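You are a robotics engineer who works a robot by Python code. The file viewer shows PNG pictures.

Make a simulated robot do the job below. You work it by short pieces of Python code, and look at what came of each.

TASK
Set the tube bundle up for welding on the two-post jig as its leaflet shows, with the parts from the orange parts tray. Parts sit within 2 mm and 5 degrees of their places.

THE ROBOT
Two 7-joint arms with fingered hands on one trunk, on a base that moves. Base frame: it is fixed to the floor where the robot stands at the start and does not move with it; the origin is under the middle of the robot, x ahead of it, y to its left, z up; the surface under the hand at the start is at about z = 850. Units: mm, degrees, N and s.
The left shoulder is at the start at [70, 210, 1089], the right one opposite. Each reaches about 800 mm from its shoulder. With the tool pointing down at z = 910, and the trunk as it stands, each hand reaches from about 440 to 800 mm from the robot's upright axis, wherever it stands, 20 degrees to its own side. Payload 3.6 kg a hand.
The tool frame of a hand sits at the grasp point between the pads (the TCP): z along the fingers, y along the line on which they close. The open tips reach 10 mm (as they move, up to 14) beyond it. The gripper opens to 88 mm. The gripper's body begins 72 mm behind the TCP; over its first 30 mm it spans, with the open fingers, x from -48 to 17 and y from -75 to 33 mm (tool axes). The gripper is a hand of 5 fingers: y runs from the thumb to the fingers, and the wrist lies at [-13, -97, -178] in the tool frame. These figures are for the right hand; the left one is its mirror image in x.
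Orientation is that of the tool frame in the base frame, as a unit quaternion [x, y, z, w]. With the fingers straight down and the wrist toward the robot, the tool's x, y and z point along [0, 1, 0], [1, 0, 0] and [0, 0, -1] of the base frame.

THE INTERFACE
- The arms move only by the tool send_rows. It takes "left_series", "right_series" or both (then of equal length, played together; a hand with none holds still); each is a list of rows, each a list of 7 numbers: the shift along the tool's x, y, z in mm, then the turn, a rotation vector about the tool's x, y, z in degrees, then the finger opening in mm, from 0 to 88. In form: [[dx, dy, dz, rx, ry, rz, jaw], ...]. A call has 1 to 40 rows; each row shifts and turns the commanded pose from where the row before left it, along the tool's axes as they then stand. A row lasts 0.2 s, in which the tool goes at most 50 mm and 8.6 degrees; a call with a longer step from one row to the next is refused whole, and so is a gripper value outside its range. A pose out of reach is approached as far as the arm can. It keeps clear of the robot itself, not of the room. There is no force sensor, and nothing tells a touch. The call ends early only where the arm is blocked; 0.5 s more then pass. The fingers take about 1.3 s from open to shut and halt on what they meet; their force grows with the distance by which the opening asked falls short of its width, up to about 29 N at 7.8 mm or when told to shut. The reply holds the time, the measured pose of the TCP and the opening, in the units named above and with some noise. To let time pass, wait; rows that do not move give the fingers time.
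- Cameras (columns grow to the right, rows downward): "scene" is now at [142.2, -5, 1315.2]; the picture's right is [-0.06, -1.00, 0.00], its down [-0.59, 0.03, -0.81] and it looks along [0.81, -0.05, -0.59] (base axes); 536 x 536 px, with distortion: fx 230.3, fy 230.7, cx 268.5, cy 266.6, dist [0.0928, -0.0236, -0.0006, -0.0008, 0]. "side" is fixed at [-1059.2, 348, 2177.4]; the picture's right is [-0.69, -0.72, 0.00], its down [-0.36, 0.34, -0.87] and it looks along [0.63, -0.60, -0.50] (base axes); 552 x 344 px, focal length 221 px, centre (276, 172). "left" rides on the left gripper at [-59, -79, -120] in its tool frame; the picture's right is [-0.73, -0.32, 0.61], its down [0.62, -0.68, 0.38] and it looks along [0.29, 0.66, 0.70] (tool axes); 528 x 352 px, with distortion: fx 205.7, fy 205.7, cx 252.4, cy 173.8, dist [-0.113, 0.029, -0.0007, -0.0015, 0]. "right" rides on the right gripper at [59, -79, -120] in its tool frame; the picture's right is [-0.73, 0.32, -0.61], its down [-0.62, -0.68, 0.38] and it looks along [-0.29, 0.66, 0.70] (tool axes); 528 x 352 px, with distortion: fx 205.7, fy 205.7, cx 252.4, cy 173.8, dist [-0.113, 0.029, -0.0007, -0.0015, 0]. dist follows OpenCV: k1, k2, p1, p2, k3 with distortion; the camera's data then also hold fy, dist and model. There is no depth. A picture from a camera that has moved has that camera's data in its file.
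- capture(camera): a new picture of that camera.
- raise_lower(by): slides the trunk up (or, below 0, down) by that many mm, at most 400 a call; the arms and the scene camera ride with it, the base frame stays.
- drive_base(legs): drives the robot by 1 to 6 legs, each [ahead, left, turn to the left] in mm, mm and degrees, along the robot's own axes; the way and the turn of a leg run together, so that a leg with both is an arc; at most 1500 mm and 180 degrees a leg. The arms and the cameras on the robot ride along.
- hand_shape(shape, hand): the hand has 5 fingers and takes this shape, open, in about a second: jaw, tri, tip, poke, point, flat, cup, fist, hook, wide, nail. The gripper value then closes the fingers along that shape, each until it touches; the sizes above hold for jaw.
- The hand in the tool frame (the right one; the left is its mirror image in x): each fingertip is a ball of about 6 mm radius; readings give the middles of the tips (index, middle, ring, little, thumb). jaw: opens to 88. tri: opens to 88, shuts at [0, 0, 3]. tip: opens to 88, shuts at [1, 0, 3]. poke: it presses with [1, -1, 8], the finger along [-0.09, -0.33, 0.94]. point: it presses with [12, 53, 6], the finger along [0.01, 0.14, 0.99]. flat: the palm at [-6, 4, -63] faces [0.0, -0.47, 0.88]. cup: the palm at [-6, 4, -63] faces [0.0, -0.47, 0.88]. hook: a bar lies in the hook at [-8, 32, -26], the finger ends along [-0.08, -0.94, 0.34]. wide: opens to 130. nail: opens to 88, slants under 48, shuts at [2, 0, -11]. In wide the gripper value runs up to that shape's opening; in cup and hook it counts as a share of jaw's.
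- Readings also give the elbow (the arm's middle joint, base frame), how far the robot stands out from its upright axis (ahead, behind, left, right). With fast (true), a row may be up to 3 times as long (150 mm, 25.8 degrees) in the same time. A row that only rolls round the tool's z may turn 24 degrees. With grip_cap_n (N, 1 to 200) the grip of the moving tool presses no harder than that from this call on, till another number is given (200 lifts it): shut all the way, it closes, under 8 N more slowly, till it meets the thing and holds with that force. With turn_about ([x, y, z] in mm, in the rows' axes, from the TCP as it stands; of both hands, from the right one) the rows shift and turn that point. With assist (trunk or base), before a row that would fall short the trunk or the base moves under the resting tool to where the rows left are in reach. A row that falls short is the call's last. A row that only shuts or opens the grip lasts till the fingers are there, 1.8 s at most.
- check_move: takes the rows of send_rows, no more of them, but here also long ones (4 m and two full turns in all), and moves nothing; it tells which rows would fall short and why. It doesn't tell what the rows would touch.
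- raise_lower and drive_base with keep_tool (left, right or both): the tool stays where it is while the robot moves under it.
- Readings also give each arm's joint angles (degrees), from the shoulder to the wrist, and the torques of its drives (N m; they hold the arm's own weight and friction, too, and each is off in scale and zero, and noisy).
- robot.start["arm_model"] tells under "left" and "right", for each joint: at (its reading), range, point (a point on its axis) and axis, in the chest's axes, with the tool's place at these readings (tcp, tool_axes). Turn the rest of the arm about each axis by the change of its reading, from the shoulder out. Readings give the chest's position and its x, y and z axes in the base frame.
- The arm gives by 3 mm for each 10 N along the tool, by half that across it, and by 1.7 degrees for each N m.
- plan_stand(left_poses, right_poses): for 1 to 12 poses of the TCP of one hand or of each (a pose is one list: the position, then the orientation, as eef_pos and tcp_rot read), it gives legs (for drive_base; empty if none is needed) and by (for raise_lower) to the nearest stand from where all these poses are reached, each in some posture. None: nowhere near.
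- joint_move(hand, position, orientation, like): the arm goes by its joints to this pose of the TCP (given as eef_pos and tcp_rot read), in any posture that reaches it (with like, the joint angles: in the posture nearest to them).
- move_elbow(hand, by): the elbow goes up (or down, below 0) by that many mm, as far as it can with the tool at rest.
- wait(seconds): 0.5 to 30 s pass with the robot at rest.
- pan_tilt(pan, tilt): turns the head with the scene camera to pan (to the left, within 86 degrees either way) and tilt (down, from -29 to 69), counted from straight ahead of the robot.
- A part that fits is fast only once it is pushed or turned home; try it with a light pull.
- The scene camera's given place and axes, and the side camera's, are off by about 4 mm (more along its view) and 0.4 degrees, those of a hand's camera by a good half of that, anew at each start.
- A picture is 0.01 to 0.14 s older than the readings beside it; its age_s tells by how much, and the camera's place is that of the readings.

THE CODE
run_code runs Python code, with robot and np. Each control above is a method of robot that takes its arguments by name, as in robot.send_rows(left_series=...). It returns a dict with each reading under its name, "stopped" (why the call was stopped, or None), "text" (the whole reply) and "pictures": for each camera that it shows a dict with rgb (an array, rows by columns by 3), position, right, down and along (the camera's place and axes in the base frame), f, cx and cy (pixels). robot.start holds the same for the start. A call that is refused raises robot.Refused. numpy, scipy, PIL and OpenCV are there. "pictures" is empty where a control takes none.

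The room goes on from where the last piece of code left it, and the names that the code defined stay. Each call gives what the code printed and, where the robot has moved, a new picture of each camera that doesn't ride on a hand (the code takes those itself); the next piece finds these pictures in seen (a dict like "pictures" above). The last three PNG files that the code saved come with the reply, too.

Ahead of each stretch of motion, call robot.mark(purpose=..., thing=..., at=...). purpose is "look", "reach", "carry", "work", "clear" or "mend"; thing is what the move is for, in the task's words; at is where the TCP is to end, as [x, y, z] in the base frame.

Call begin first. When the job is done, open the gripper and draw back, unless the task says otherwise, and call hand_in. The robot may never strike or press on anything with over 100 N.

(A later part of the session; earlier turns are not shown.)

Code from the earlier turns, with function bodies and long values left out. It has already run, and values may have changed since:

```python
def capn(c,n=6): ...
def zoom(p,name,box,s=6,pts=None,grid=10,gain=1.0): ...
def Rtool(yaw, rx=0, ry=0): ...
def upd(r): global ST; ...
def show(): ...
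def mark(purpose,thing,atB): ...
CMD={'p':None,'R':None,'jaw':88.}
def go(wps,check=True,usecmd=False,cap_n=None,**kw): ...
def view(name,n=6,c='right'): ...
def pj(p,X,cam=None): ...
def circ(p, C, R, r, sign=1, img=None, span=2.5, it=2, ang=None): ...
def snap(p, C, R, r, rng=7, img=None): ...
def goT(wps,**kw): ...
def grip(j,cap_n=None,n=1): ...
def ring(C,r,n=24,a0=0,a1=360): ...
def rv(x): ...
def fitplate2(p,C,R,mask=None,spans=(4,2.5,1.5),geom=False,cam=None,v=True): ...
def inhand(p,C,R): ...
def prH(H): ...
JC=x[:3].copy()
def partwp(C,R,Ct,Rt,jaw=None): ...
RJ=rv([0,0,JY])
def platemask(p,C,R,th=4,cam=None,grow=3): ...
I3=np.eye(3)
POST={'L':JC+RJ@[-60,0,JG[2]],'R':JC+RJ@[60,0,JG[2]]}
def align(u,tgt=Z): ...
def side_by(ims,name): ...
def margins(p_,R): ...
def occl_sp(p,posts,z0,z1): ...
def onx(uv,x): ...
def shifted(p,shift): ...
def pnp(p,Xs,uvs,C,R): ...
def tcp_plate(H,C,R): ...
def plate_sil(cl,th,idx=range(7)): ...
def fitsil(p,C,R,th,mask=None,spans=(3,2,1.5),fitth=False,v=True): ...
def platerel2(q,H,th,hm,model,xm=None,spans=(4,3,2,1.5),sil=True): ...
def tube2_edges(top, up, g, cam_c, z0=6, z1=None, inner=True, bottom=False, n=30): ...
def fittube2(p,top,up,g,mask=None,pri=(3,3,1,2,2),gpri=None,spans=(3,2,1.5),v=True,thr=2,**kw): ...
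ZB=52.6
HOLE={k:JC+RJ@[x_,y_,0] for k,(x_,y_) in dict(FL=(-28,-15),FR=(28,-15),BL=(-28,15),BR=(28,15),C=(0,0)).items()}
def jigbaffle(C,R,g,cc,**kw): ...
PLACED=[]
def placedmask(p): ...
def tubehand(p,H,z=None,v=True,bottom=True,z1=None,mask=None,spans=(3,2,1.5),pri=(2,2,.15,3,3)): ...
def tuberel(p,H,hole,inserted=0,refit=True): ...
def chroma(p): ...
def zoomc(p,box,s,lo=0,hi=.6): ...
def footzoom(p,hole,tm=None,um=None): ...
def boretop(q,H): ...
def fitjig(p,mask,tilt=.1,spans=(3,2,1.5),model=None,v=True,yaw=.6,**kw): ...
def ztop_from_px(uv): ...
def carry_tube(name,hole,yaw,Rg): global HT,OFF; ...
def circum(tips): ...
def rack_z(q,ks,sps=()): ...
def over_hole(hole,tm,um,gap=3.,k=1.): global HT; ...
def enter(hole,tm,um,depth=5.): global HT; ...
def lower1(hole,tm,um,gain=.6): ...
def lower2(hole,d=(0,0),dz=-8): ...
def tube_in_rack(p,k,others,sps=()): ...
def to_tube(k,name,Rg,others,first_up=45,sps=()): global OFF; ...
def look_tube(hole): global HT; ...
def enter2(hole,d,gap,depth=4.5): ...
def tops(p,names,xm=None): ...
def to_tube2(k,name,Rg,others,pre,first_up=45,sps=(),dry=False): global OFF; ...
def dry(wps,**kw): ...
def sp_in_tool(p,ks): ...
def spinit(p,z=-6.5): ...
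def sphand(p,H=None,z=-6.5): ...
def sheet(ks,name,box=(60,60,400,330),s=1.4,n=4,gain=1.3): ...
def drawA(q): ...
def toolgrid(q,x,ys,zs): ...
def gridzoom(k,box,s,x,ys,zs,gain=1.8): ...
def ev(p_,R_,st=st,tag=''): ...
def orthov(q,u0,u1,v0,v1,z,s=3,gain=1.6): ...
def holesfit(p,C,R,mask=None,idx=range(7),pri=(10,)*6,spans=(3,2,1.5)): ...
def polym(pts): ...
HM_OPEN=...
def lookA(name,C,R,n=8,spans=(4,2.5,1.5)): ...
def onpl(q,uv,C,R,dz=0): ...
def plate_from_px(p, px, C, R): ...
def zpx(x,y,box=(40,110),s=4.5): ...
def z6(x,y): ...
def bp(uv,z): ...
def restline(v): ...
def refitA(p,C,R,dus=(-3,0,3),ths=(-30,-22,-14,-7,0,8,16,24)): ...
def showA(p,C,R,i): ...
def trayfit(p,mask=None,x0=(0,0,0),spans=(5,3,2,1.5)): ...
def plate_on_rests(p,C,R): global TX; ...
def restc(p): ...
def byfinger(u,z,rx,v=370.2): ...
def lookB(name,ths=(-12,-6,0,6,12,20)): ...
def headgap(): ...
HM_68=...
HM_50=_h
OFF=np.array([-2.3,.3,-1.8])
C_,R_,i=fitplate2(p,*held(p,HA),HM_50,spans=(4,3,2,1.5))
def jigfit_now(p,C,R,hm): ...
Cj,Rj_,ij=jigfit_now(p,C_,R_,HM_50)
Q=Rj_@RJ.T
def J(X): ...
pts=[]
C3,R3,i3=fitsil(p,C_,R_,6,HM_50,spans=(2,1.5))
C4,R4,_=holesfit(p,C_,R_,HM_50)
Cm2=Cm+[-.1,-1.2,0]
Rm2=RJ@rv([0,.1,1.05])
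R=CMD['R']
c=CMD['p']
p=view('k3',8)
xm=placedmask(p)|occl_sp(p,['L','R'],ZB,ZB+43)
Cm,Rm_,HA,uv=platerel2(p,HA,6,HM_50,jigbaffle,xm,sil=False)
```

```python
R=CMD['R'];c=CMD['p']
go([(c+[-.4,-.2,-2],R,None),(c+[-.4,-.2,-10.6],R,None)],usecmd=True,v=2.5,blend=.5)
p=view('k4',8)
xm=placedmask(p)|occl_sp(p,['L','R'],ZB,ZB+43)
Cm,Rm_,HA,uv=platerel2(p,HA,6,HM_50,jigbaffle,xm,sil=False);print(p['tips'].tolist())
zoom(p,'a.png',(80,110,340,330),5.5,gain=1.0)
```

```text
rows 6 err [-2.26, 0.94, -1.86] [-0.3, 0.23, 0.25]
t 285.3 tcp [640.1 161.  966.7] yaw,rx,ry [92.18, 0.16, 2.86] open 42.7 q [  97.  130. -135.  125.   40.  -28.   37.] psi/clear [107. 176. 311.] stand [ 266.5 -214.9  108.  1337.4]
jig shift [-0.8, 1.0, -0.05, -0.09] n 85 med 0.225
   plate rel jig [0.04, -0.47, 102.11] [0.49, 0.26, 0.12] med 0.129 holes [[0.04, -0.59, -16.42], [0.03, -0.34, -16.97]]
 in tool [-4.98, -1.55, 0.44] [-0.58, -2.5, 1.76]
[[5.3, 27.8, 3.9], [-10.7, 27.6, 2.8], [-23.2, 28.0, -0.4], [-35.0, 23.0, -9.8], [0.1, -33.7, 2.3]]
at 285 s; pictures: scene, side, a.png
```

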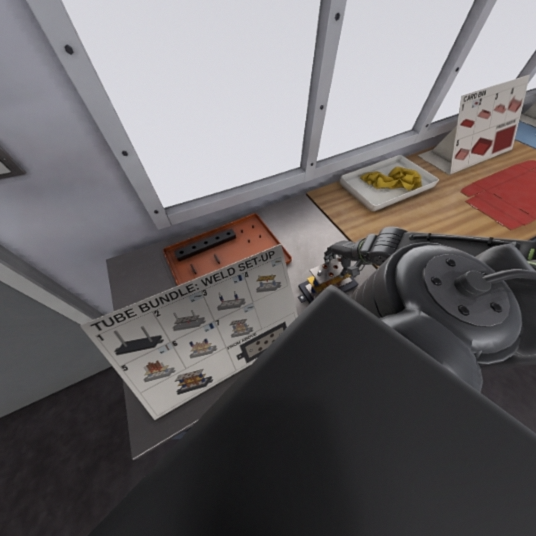

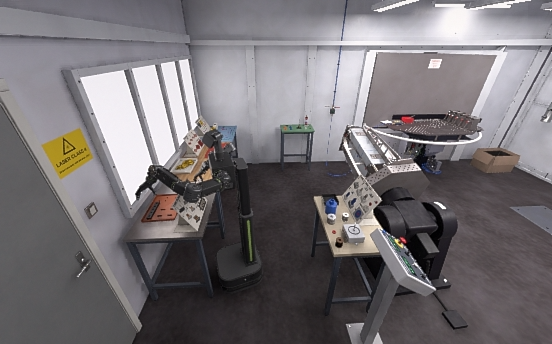

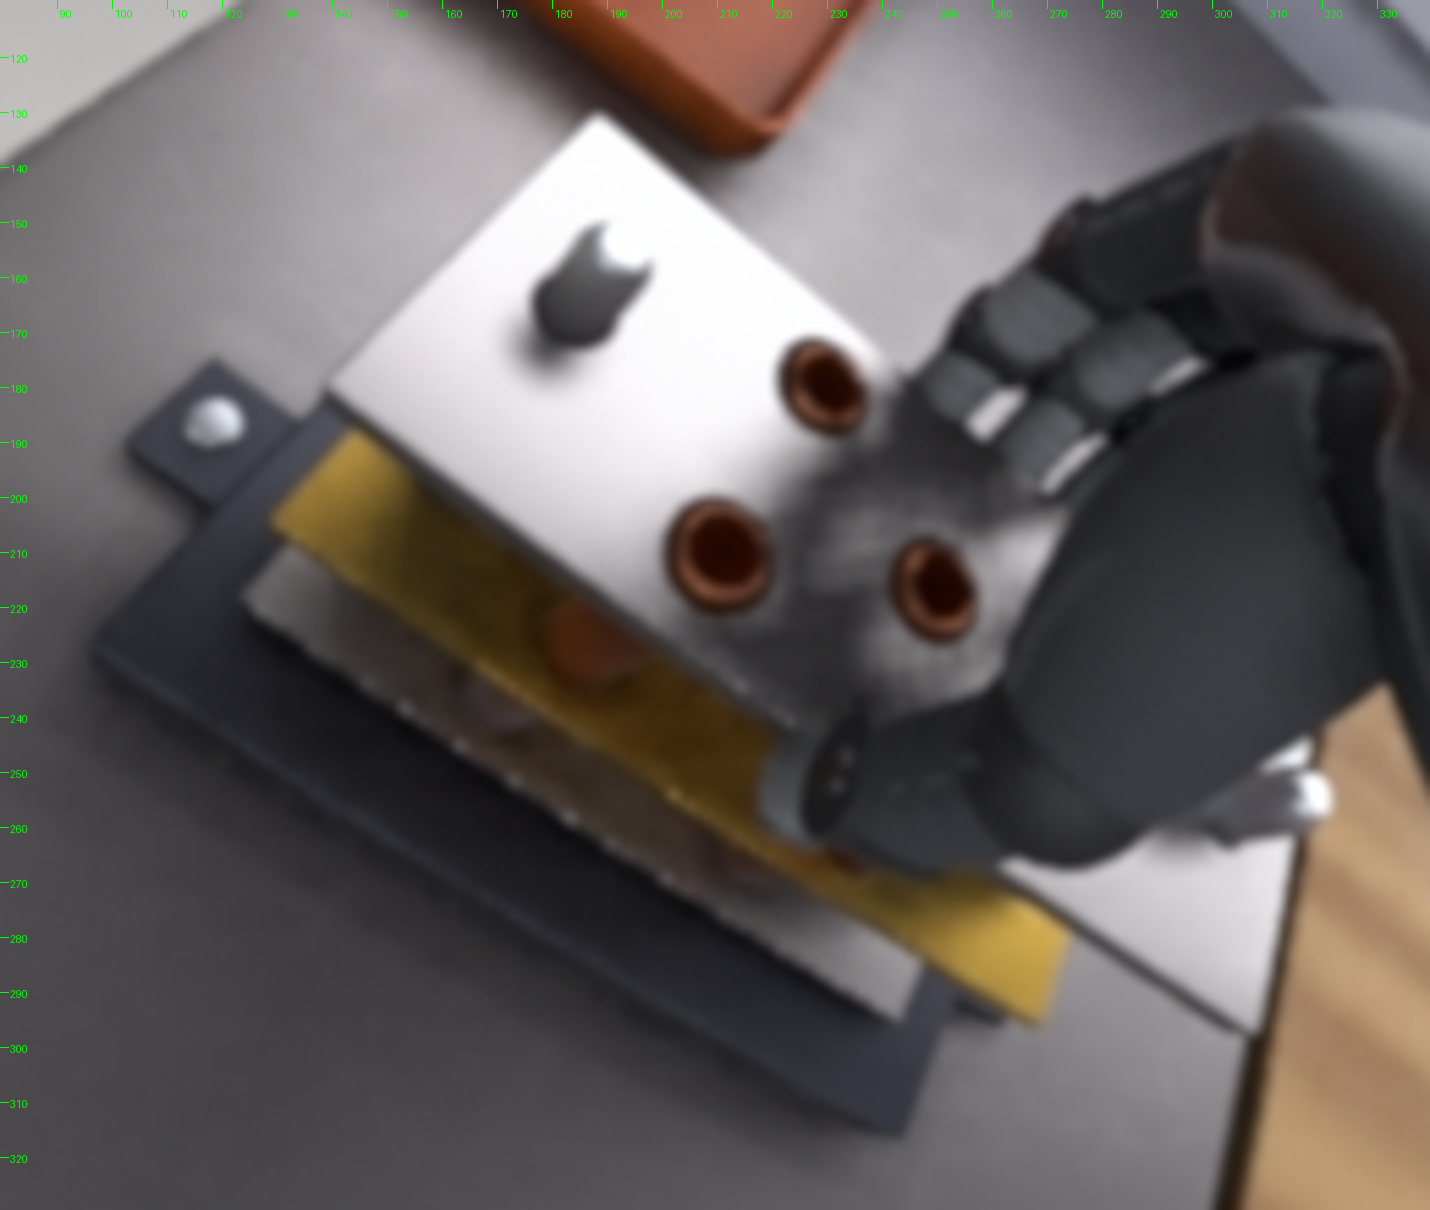

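```python
R=CMD['R'];d=R.T@np.array([0,0,-1.5])
upd(robot.send_rows(right_series=[[*map(float,d/2),0,0,0,0.],[*map(float,d/2),0,0,0,0.]]));CMD['p']=CMD['p']+R@d;show()
p=view('k5',8)
xm=placedmask(p)|occl_sp(p,['L','R'],ZB,ZB+43)
Cm,Rm_,HA,uv=platerel2(p,HA,6,HM_50,jigbaffle,xm,sil=False)
mark('clear','steel plate',CMD['p']+OFF+[0,0,150])
grip(72)
p=view('k6',8)
Cm,Rm_,HA,uv=platerel2(p,HA,6,HM_68,jigbaffle,xm,sil=False)
zoom(p,'a.png',(80,110,340,330),5.5,gain=1.0)
```

```text
t 285.8 tcp [640.5 162.2 966.3] yaw,rx,ry [92.18, 0.16, 2.86] open 42.7 q [  98.  130. -135.  125.   39.  -28.   37.] psi/clear [107. 176. 311.] stand [ 266.4 -214.7  108.  1337.4]
jig shift [-1.68, 0.59, -2.41, -0.24] n 85 med 0.199
   plate rel jig [-0.04, -0.42, 101.89] [0.5, 0.24, 0.15] med 0.134 holes [[-0.04, -0.58, -16.66], [-0.04, -0.26, -17.16]]
 in tool [-5.0, -1.53, 0.51] [-0.58, -2.56, 1.8]
t 287.0 tcp [638.  159.9 965.3] yaw,rx,ry [92.18, 0.12, 2.75] open 74.0 q [  98.  130. -135.  125.   39.  -28.   37.] psi/clear [107. 175. 311.] stand [ 266.2 -215.   108.  1337.4]
[[4.6, 41.5, 4.4], [-8.8, 41.7, 3.1], [-22.8, 42.3, -0.1], [-35.6, 40.1, -13.0], [-0.1, -42.8, 2.5]]
jig shift [-2.35, 1.26, -0.29, 0.76] n 68 med 0.128
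   plate rel jig [-0.06, -0.8, 100.34] [0.55, -0.7, -0.81] med 0.154 holes [[-0.06, 0.05, -19.19], [-0.07, -1.65, -17.73]]
 in tool [-5.7, -0.82, 1.69] [-0.59, -3.35, 1.86]
at 287 s; pictures: scene, side, a.png
```

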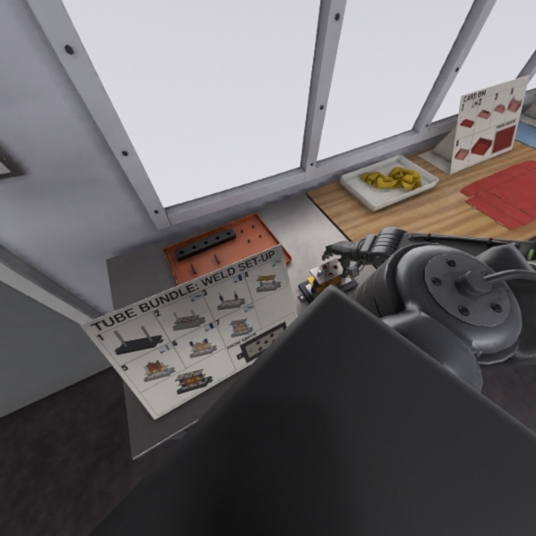

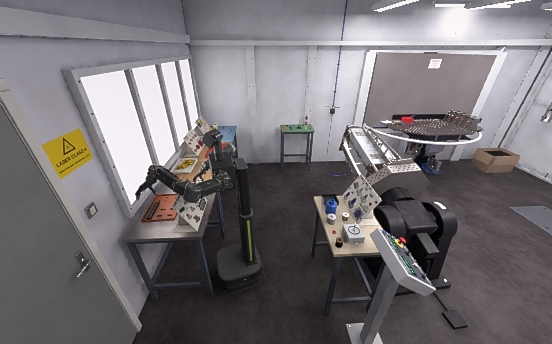

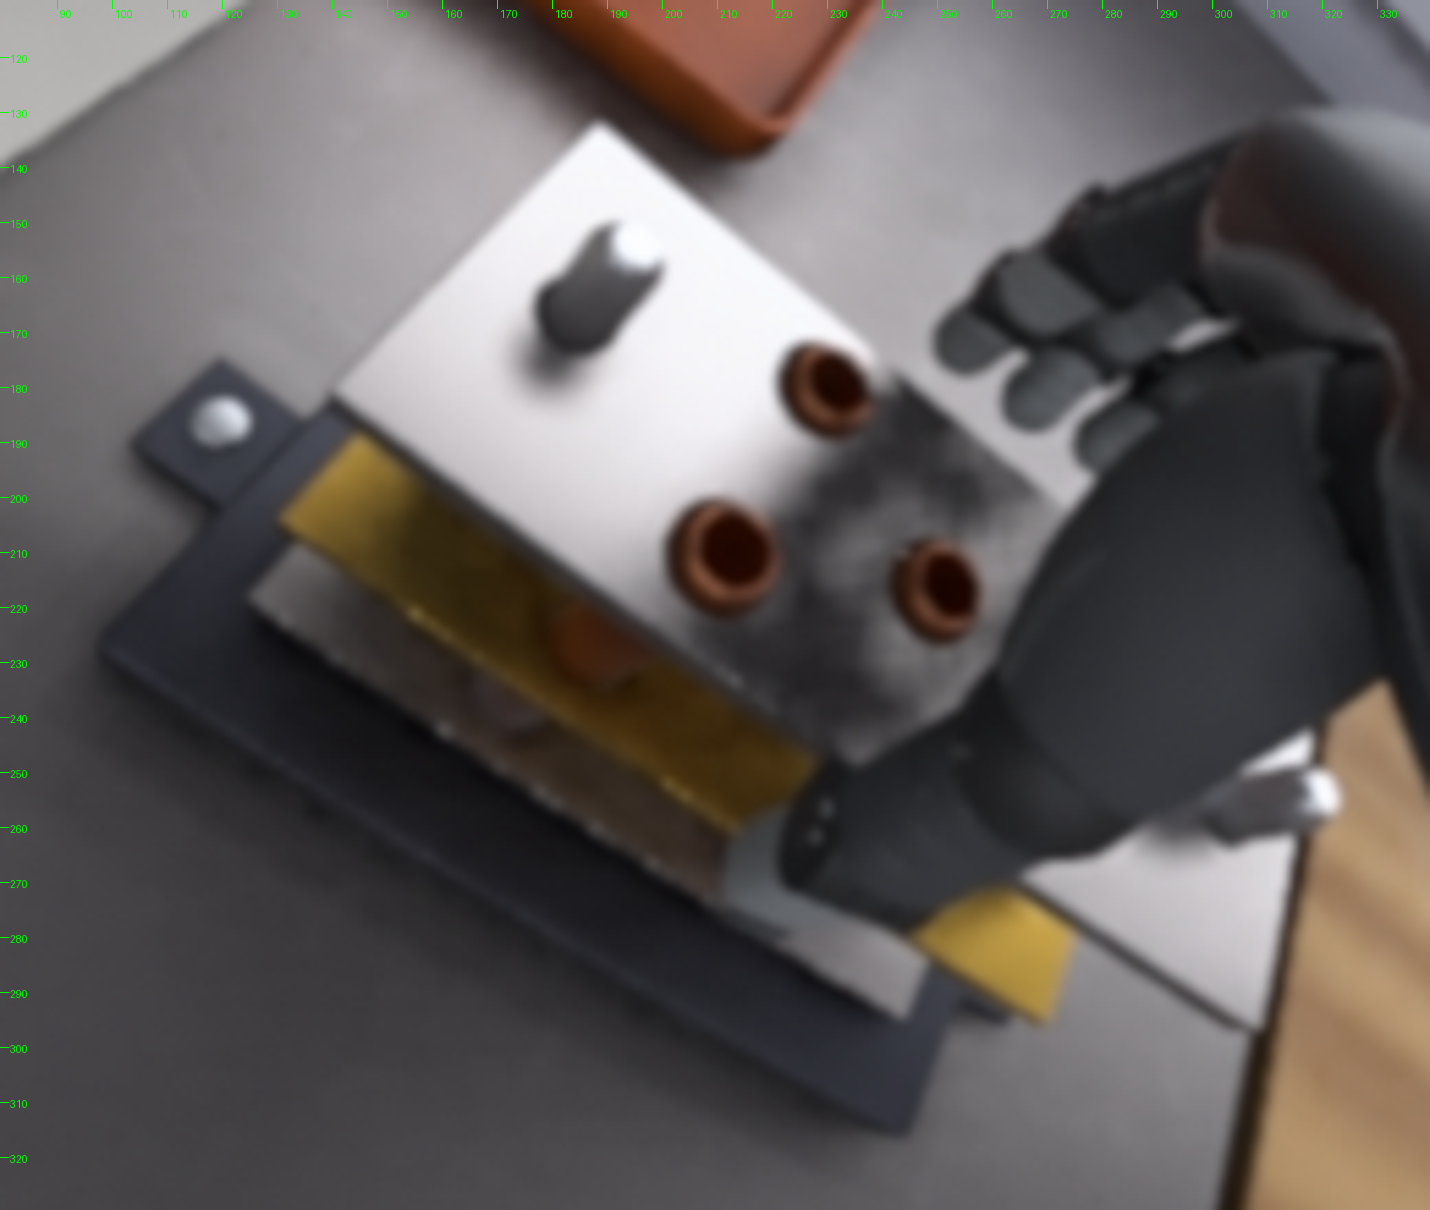

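```python
OFF=np.array([-2.5,.8,-1.]);c0=CMD['p']+OFF
mark('clear','steel plate',[715,200,1075])
goT([(c0+[0,0,50],CMD['R'],None),([715,200,1075],Rtool(90),88)],v=32,blend=15)
p=view('z1',12)
C_,R_,i=fitplate2(p,JC+[0,0,101],RJ,HM_OPEN,spans=(3,2,1.5))
zoom(p,'a.png',(60,150,260,310),7,gain=1.1)
h_=capn('scene',8);zoom(h_,'b.png',(285,240,375,320),12,gain=1.3)
```

```text
rows 7 err [-4.2, 0.61, 0.9] [-0.15, 0.07, 0.0]
t 289.0 tcp [ 713.3  199.8 1076.9] yaw,rx,ry [90.0, 0.15, 0.07] open 85.8 q [  74.  129. -100.  121.   76.  -29.   17.] psi/clear [111. 249. 311.] stand [ 266.3 -215.5  108.  1335.5]
plate [645.53, 160.21, 964.17] [1.15, 1.29, 2.57] [] n 296 med 0.251 sd [0.06, 0.05, 0.33, 0.77, 0.31, 0.06]
at 289 s; pictures: scene, side, a.png, b.png
```

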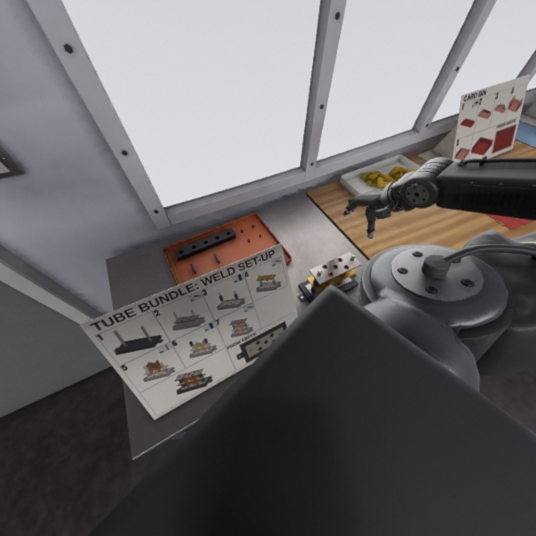

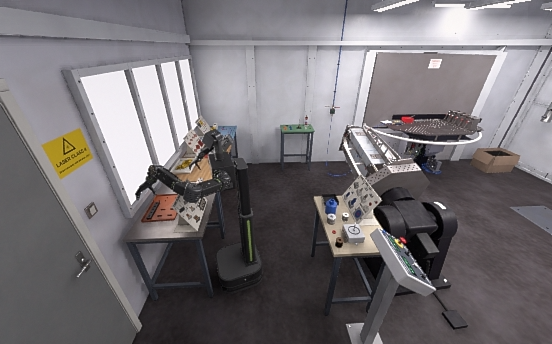

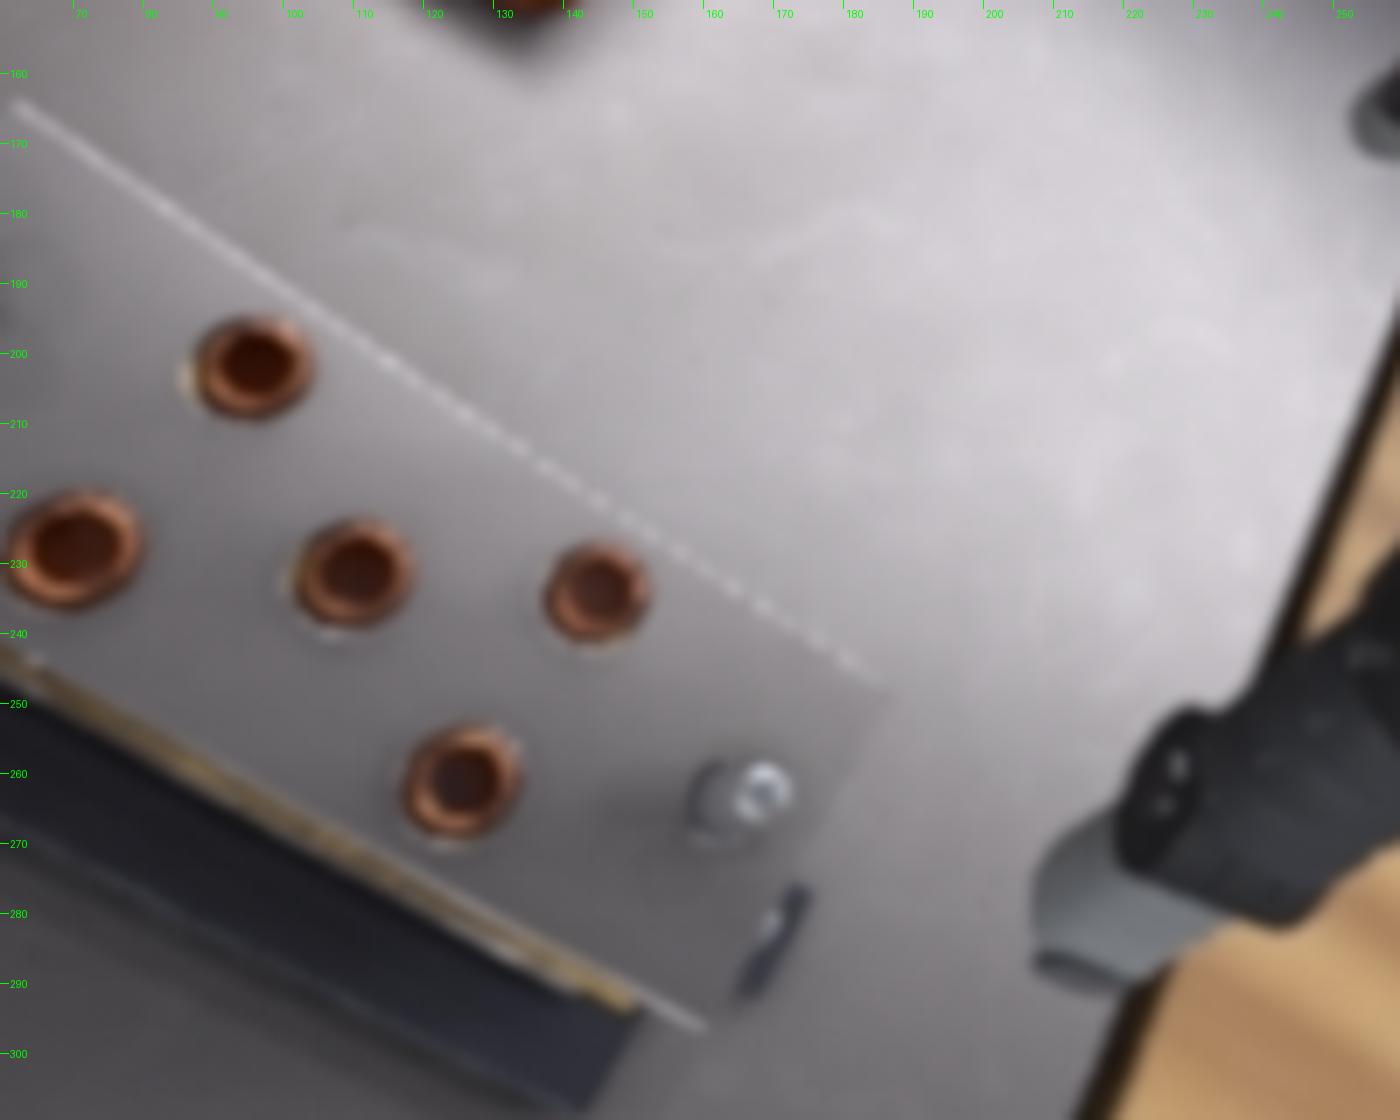

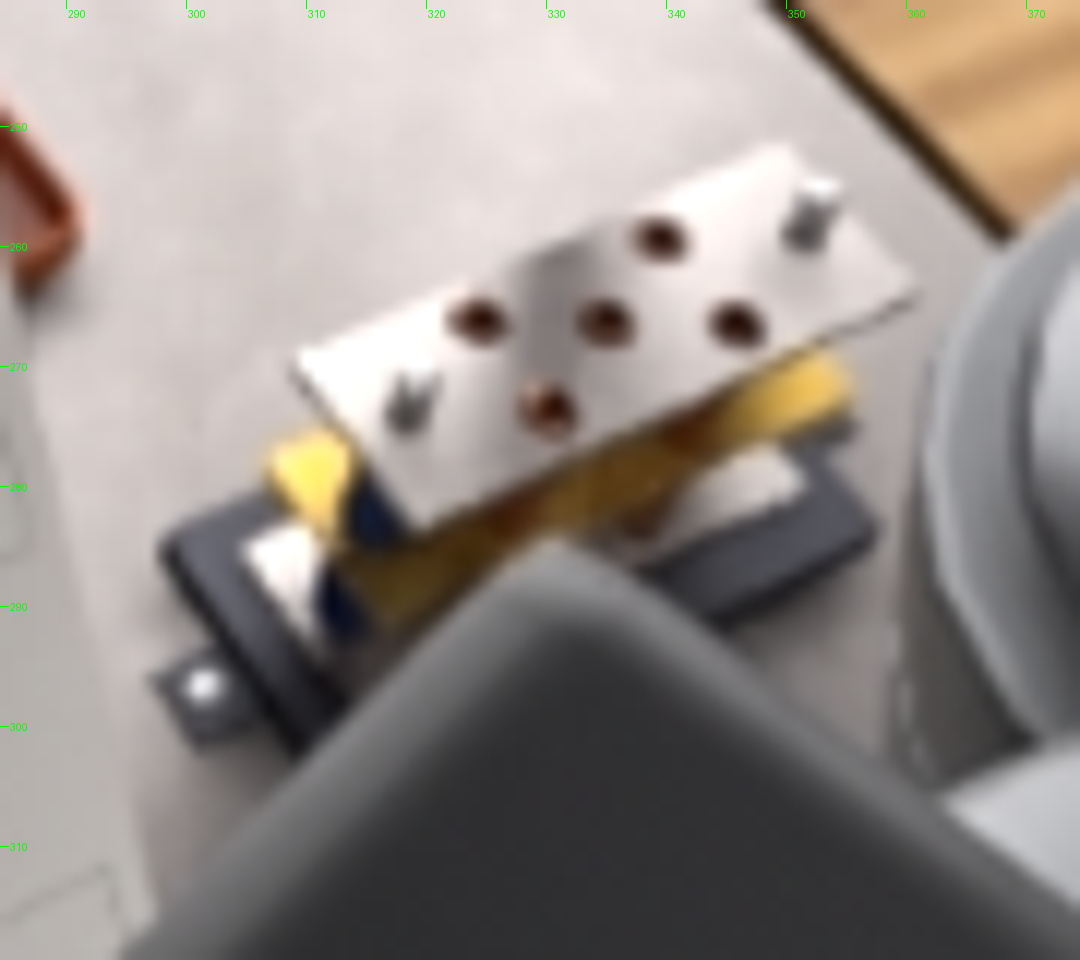

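```python
from PIL import Image
for c in ["scene","right"]:
    r=robot.capture(camera=c)
    p=r["pictures"][c]
    im=Image.fromarray(np.asarray(p["rgb"]).astype(np.uint8))
    im=im.resize((im.width*2,im.height*2),Image.LANCZOS)
    im.save(f"final_{c}.png")
print(r["text"][:1500])
```

```text
taken
at 289 s; pictures: final_scene.png, final_right.png
```

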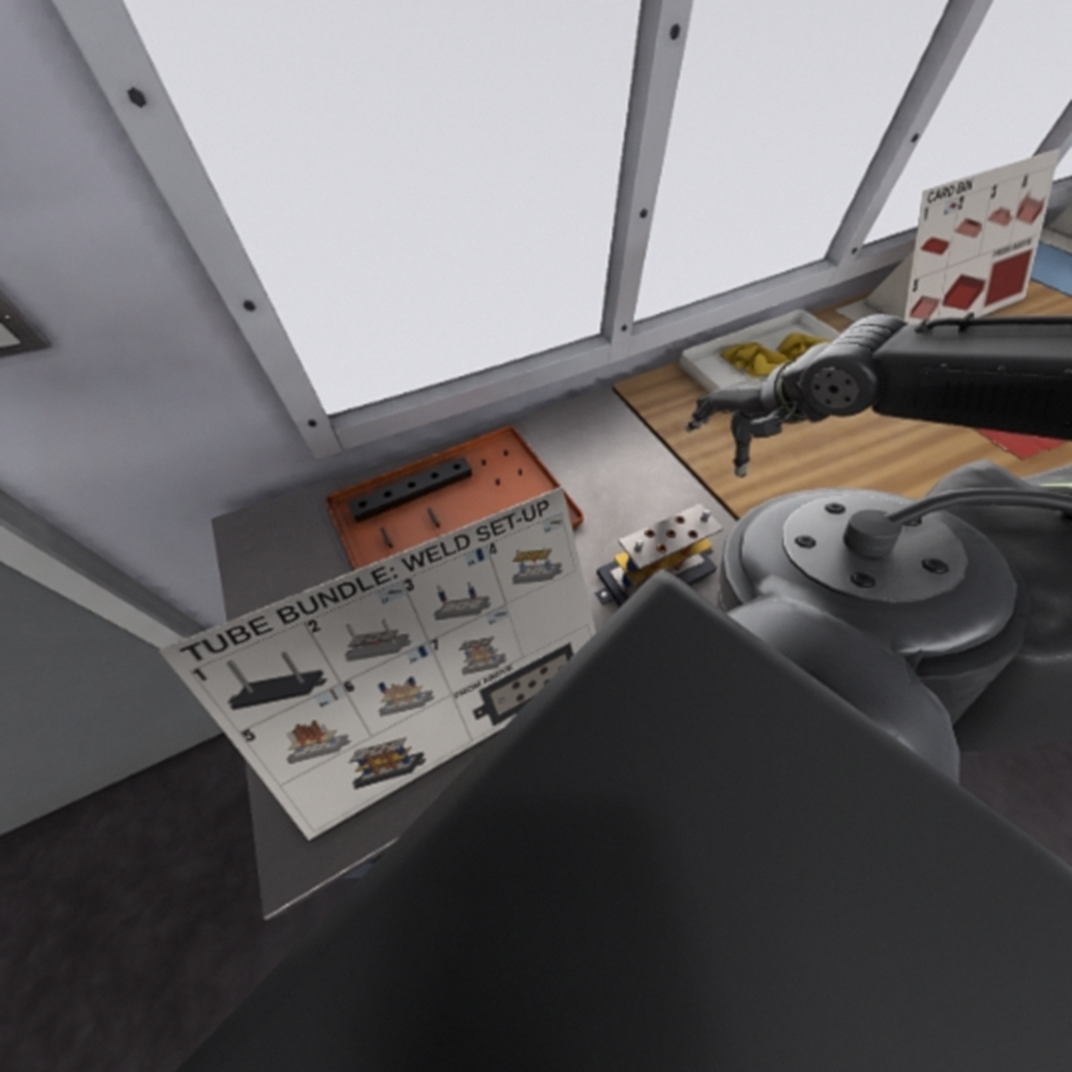

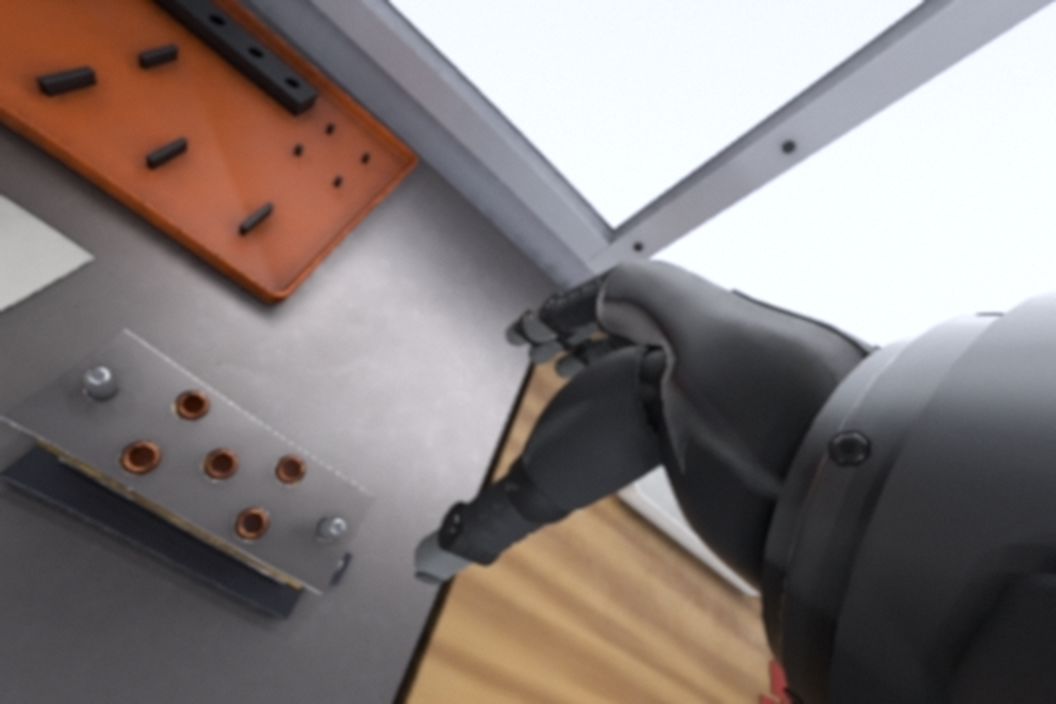

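Request:
hand_in()

```text
Handed in.
```

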